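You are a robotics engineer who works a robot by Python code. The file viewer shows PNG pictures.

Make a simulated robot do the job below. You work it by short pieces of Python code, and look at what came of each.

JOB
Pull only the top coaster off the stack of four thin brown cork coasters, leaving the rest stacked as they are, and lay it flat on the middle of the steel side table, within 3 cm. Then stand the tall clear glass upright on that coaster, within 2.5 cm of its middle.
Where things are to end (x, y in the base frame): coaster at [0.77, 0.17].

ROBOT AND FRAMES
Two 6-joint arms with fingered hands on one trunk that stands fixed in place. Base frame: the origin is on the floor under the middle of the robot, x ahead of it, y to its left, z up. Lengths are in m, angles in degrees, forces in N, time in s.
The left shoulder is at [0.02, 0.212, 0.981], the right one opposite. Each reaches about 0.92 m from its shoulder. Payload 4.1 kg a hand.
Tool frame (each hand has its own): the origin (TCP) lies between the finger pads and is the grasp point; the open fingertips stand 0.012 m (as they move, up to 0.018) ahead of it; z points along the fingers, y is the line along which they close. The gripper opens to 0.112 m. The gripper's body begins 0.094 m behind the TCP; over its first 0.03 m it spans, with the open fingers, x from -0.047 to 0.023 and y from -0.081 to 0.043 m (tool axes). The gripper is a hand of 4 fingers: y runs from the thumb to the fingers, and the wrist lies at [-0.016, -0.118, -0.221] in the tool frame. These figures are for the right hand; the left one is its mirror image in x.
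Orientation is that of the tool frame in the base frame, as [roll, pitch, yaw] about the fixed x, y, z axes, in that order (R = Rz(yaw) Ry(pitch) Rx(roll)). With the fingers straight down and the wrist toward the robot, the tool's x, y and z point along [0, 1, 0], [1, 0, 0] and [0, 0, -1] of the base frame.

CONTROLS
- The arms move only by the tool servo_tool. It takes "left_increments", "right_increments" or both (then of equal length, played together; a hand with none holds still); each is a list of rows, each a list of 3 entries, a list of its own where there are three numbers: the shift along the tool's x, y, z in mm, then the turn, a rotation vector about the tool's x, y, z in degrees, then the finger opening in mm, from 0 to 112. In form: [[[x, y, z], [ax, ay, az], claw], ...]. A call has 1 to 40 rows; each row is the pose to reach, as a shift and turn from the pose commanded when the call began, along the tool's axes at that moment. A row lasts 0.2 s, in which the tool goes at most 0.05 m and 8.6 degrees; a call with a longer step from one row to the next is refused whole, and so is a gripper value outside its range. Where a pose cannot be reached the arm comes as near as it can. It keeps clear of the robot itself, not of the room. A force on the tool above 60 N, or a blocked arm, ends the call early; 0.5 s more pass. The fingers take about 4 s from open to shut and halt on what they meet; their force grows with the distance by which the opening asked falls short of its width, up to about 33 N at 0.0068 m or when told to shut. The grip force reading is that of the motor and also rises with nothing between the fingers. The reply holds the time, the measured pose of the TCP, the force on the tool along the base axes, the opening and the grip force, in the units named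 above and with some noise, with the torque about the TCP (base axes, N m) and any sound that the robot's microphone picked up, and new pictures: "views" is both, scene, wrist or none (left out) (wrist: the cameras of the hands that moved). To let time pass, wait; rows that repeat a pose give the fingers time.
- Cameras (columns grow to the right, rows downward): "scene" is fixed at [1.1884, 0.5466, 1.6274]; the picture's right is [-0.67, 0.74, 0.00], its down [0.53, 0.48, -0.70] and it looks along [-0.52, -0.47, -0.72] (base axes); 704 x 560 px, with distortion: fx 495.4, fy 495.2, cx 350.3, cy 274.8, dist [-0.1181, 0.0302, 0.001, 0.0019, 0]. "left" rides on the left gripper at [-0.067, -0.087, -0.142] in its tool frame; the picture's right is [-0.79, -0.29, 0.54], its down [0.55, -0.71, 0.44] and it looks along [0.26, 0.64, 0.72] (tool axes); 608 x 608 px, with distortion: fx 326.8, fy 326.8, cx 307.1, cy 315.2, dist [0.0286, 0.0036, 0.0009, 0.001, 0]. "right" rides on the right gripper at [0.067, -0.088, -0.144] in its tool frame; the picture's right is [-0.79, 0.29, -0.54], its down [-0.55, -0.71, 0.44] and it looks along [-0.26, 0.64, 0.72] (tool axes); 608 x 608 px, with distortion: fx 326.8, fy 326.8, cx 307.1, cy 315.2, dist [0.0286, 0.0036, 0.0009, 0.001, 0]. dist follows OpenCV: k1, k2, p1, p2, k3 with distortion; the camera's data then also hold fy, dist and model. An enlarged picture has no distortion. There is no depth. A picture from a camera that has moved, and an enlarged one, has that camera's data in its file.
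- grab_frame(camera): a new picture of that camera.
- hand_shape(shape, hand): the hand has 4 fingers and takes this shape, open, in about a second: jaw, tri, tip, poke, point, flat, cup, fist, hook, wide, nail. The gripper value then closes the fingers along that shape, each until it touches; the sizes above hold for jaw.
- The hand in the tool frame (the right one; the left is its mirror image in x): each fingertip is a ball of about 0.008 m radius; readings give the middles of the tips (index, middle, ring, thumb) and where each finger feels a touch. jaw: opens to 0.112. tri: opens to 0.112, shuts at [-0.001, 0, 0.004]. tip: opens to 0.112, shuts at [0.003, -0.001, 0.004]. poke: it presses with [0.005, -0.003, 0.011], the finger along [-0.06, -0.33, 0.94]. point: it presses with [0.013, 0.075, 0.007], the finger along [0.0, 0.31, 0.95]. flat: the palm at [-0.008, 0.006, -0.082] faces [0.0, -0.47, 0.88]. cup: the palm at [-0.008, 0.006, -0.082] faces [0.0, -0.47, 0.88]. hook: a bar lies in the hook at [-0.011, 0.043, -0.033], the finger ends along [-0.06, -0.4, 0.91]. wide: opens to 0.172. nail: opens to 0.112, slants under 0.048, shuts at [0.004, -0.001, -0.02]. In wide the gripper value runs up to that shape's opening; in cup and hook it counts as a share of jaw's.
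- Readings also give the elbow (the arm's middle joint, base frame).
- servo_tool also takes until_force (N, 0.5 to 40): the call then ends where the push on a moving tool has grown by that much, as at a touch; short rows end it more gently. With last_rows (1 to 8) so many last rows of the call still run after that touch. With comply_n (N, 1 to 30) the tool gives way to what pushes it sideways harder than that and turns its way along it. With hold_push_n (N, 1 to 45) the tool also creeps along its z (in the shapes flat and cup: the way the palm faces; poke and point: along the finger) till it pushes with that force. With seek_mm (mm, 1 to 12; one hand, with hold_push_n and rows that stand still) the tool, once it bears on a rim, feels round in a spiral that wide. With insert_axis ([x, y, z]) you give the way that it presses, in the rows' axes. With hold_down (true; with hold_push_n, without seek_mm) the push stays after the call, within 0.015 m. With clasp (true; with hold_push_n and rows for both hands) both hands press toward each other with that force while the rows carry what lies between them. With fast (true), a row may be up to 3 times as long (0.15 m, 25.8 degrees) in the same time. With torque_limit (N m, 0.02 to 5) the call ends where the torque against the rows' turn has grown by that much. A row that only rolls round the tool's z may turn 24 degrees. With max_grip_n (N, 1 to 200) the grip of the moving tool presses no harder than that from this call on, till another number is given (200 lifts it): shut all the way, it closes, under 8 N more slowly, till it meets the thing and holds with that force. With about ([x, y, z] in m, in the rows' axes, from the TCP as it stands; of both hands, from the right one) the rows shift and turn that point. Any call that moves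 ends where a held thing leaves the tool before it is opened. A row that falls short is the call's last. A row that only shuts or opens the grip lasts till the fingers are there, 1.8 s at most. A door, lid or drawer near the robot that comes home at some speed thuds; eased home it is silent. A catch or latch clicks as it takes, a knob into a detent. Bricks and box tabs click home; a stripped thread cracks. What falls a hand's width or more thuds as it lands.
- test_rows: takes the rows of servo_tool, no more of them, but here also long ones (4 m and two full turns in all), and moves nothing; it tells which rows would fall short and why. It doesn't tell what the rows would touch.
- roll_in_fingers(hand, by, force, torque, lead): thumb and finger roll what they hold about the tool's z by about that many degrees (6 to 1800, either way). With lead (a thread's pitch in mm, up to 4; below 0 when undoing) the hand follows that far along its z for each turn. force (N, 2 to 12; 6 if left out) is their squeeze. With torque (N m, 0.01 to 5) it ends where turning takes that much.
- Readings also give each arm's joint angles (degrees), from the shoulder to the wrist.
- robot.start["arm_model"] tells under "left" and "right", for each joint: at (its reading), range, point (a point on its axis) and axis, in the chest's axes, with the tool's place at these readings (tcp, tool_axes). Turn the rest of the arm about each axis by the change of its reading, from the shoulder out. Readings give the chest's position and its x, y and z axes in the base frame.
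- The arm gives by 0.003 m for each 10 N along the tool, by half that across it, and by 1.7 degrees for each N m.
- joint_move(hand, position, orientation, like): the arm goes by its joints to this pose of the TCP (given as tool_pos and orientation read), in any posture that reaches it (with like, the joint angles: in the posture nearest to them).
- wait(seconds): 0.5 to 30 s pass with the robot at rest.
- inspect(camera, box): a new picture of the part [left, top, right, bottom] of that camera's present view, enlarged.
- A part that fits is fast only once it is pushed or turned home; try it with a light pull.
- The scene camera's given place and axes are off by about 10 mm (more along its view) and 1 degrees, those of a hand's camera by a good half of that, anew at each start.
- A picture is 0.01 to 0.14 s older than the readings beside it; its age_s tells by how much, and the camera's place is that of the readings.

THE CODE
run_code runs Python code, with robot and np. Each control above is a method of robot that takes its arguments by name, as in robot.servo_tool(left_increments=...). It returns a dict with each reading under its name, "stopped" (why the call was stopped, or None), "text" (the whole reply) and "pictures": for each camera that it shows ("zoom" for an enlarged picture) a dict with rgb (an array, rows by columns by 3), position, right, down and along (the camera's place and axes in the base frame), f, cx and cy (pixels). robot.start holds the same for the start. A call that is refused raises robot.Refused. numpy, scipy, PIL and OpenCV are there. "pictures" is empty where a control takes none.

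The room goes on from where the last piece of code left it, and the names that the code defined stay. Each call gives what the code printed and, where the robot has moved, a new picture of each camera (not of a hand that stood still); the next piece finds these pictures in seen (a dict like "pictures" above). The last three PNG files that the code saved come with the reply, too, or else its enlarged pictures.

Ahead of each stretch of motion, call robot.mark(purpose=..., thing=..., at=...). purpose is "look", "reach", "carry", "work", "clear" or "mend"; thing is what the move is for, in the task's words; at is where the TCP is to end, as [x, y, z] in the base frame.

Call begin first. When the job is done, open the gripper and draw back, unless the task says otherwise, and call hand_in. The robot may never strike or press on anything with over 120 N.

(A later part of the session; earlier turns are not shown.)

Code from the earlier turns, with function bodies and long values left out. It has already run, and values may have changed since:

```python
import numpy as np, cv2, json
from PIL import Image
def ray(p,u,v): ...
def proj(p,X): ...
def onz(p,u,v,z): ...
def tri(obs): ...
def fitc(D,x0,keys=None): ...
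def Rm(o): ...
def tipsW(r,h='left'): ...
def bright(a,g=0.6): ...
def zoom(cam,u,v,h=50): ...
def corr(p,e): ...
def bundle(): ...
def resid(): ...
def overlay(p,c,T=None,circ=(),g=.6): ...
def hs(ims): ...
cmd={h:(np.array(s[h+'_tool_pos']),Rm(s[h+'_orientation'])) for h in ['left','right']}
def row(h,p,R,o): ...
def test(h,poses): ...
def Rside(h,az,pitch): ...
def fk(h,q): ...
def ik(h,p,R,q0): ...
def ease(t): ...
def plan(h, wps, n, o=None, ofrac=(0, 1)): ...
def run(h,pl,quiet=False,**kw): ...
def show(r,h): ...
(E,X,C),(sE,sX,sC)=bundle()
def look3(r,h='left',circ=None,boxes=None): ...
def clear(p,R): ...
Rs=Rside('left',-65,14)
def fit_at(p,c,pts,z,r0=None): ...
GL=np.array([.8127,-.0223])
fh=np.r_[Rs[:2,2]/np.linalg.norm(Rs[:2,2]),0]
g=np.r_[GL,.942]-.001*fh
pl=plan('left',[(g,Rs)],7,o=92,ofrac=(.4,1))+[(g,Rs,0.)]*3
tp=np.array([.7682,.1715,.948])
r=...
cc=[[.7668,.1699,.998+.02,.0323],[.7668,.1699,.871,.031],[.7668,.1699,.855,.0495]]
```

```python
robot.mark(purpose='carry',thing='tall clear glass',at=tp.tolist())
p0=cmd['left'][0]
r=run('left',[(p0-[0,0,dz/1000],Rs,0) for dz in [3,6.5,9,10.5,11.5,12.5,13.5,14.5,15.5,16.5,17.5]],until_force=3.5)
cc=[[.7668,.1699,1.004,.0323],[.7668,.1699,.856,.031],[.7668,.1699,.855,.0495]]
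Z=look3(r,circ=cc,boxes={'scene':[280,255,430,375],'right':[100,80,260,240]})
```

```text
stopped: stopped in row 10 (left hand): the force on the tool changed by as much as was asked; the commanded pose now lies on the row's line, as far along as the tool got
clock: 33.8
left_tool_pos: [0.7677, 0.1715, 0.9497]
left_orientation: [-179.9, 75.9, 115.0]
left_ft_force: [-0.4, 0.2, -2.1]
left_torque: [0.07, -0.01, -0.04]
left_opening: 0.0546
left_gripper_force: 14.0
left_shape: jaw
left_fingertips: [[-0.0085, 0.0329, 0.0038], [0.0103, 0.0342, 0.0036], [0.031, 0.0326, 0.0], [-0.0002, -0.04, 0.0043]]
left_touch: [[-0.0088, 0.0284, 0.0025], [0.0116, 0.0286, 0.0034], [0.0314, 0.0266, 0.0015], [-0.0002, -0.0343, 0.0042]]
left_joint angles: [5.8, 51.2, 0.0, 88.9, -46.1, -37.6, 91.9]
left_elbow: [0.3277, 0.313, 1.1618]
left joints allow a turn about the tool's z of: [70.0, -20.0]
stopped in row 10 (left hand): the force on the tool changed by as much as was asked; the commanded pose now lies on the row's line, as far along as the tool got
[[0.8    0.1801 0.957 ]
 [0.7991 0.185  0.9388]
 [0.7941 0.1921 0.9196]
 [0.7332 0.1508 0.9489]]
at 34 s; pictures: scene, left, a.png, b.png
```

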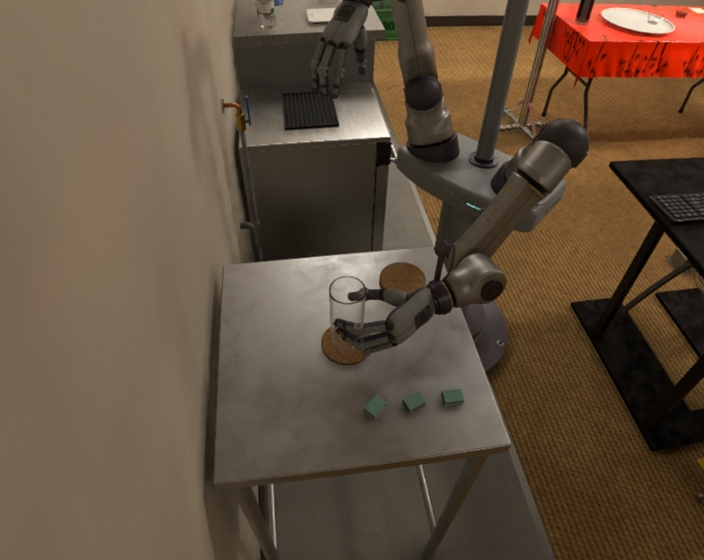

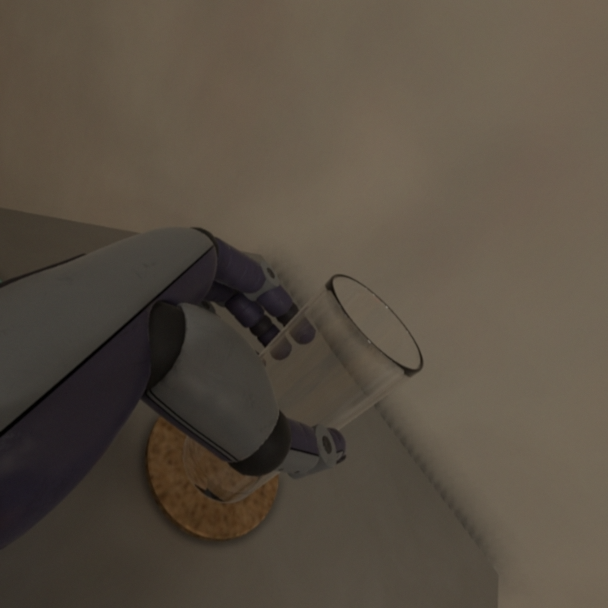

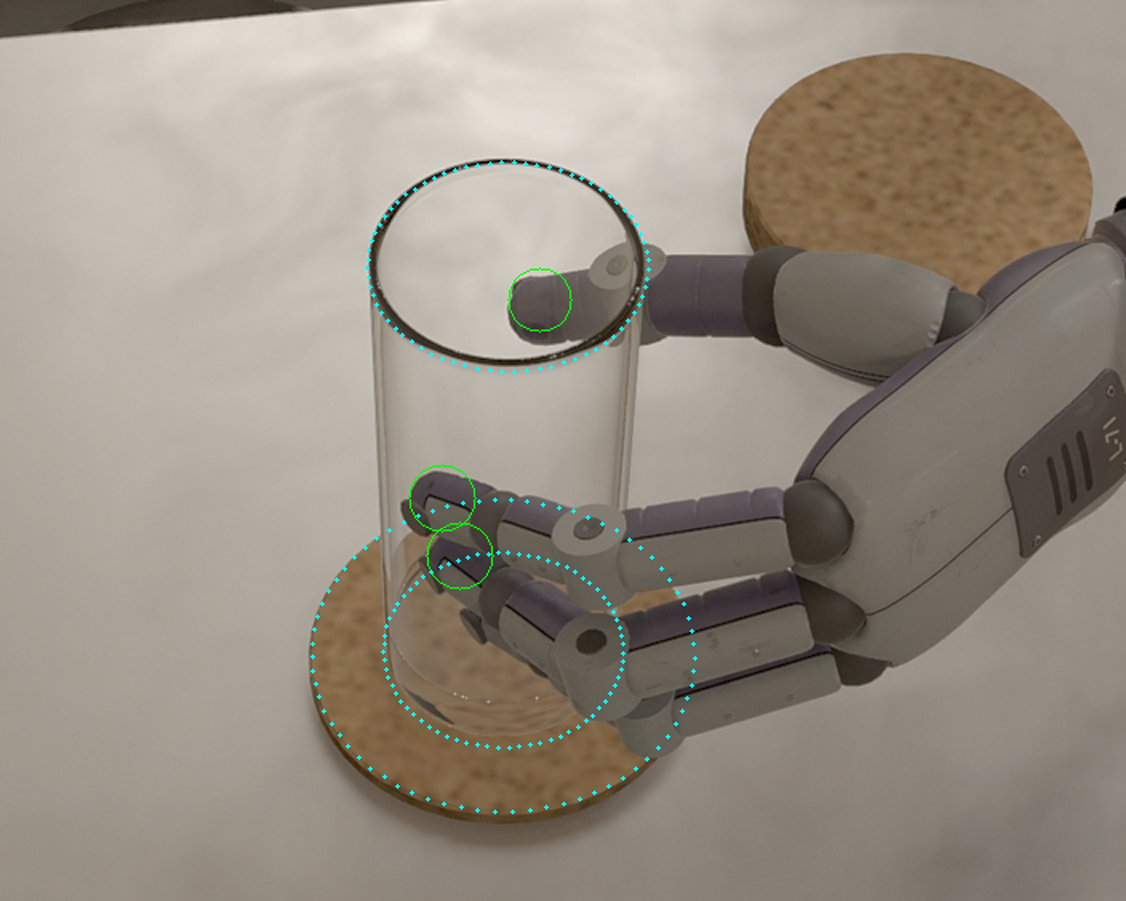

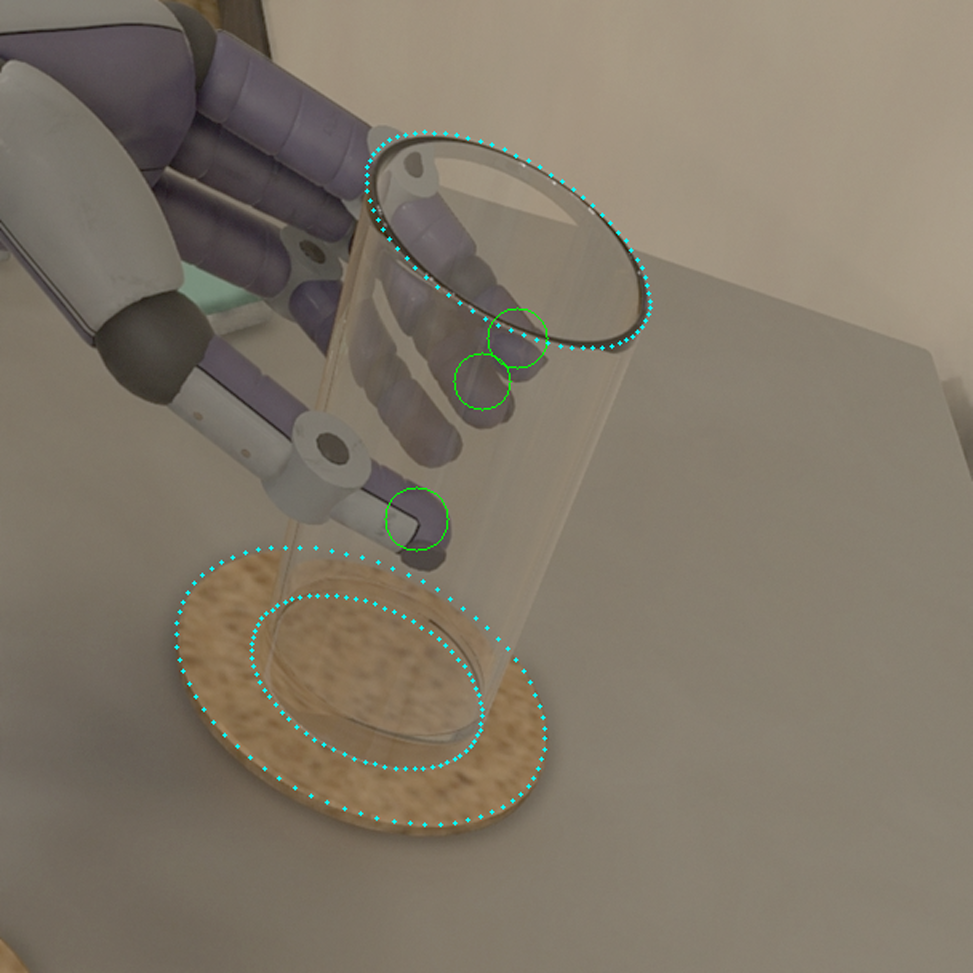

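```python
p0=np.array([.7682,.1715,.9497]);cmd['left']=(p0,Rs)
p1=p0-[0,0,.0015]
pe=p1-.15*fh+[-.02,0,.07]
print(ik('left',pe,Rs,r['left_joint angles']))
robot.mark(purpose='clear',thing='tall clear glass',at=pe.tolist())
r=run('left',[(p1,Rs,0.),(p1,Rs,0.),(p1,Rs,100.)])
if not r['stopped'] and r['left_opening']>.09:
    r=run('left',plan('left',[(p1-.06*fh+[0,0,.01],Rs),(pe,Rs)],11,o=112,ofrac=(0,.3)))
Z=look3(r,circ=cc,boxes={'scene':[280,250,440,380],'right':[0,80,260,310]})
st=robot.inspect(camera='scene',box=[360,240,450,320])['pictures']['zoom']
Image.fromarray(overlay(st,'scene',None,[[*C['top'][:2],C['top'][2]-.0057,.0496]])).save('c.png')
```

```text
(array([ 20.9949,  34.5903,   0.    , 100.4607, -68.775 , -43.6888,
       106.9136]), np.float64(7.778473843145985e-11))
stopped: None
clock: 35.5
left_tool_pos: [0.7681, 0.1724, 0.9468]
left_orientation: [-179.5, 76.0, 115.5]
left_ft_force: [0.6, -0.8, -1.0]
left_mean force: [0.04, -0.14, 0.19]
left_torque: [-0.05, 0.02, -0.02]
left_opening: 0.1017
left_gripper_force: 0.1
left_shape: jaw
left_fingertips: [[-0.0106, 0.0563, 0.0052], [0.0116, 0.0566, 0.0052], [0.0345, 0.0558, 0.0003], [0.0, -0.0588, 0.0039]]
left_joint angles: [5.9, 51.3, 0.0, 88.9, -46.1, -37.8, 91.9]
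left_elbow: [0.3309, 0.3102, 1.1629]
left joints allow a turn about the tool's z of: [70.0, -20.0]
stopped: None
clock: 38.0
left_tool_pos: [0.6849, 0.3076, 1.019]
left_orientation: [-179.6, 76.0, 115.5]
left_ft_force: [-0.3, -0.2, -0.3]
left_torque: [0.0, 0.0, 0.0]
left_opening: 0.1066
left_gripper_force: 0.0
left_shape: jaw
left_fingertips: [[-0.0108, 0.0614, 0.0039], [0.0111, 0.0644, 0.0049], [0.0343, 0.0639, -0.0001], [0.0001, -0.065, 0.0017]]
left_joint angles: [21.0, 34.7, 0.0, 100.2, -68.9, -43.6, 107.1]
left_elbow: [0.2441, 0.3902, 1.2164]
left joints allow a turn about the tool's z of: [90.0, -20.0]
[[0.7432 0.3279 1.0284]
 [0.7441 0.333  1.0069]
 [0.7391 0.3423 0.9856]
 [0.6267 0.2785 1.0186]]
at 38 s; pictures: scene, left, a.png, b.png, c.png
```

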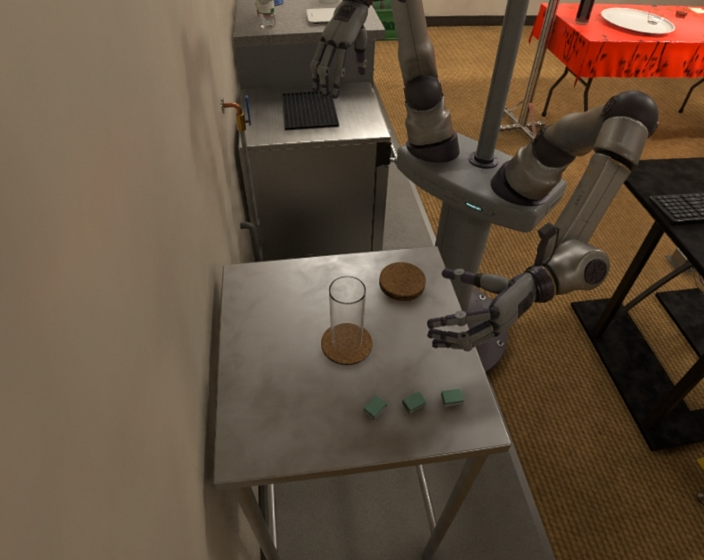

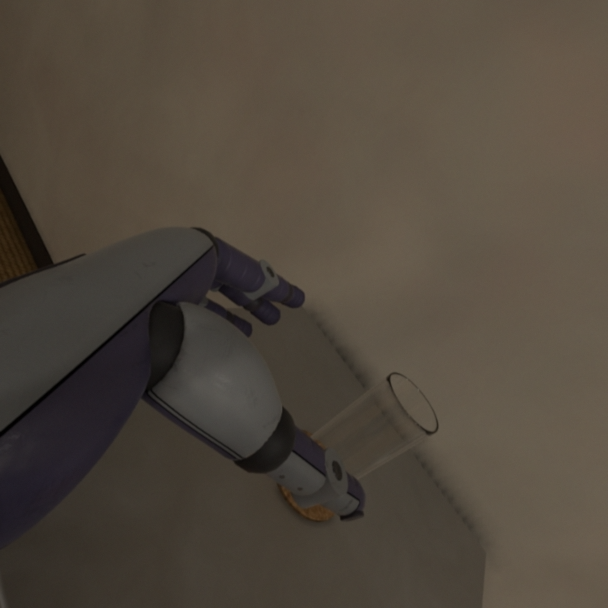

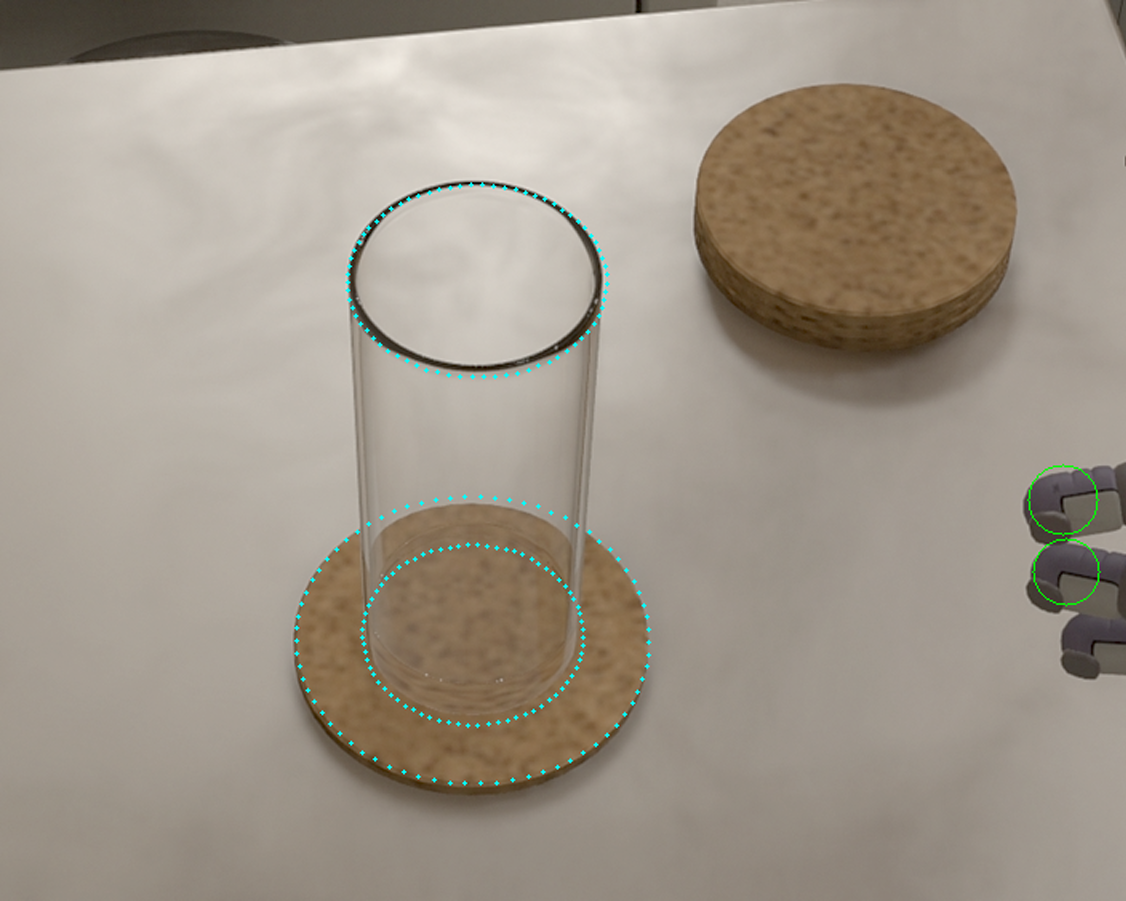

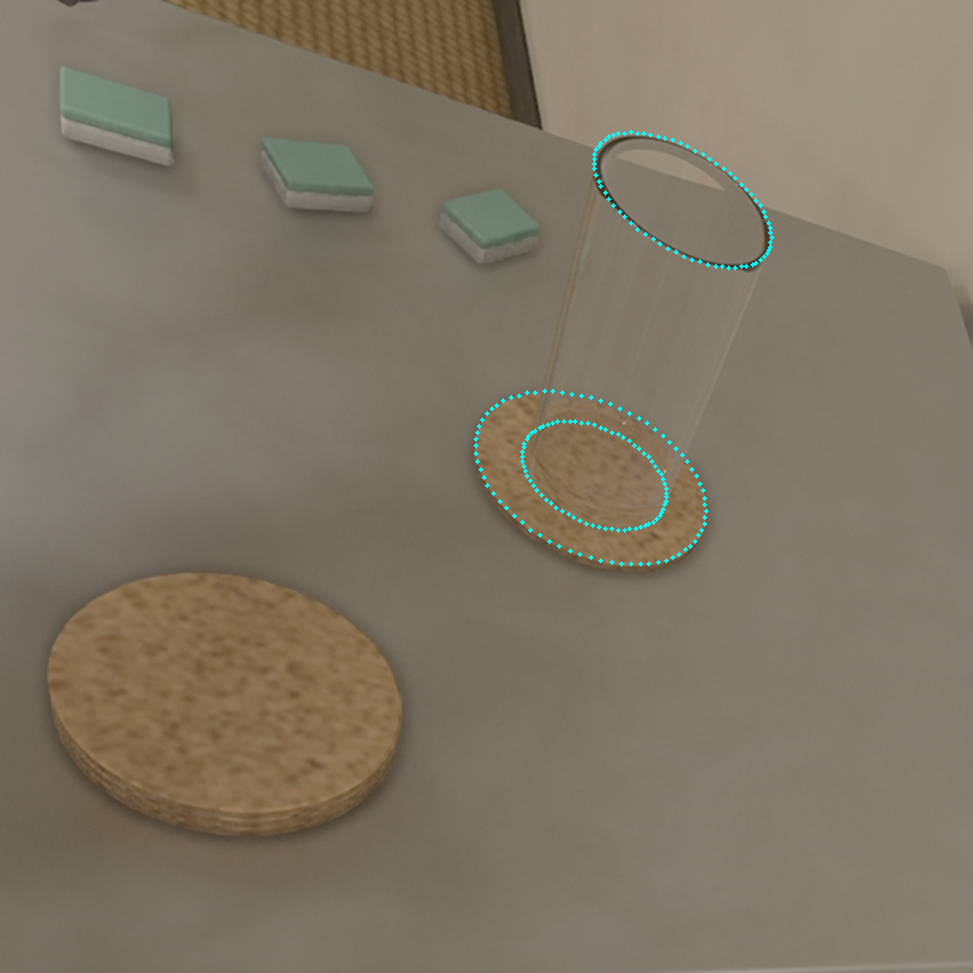

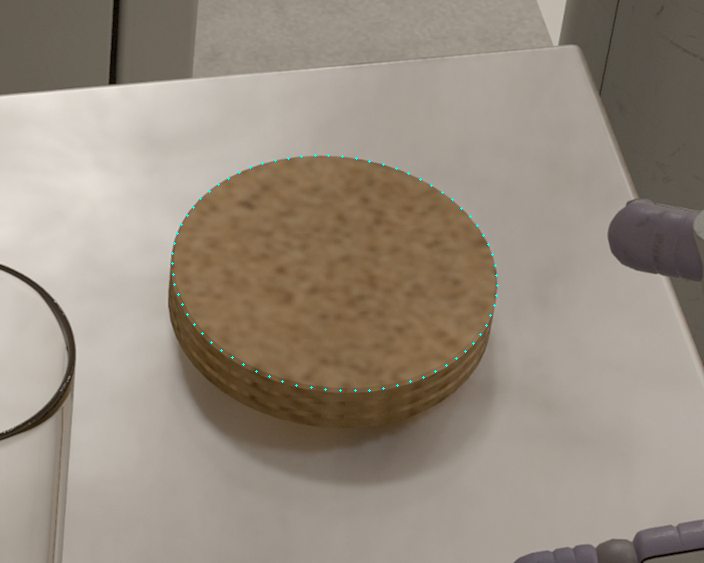

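Request:
hand_in()

```text
Handed in.
```

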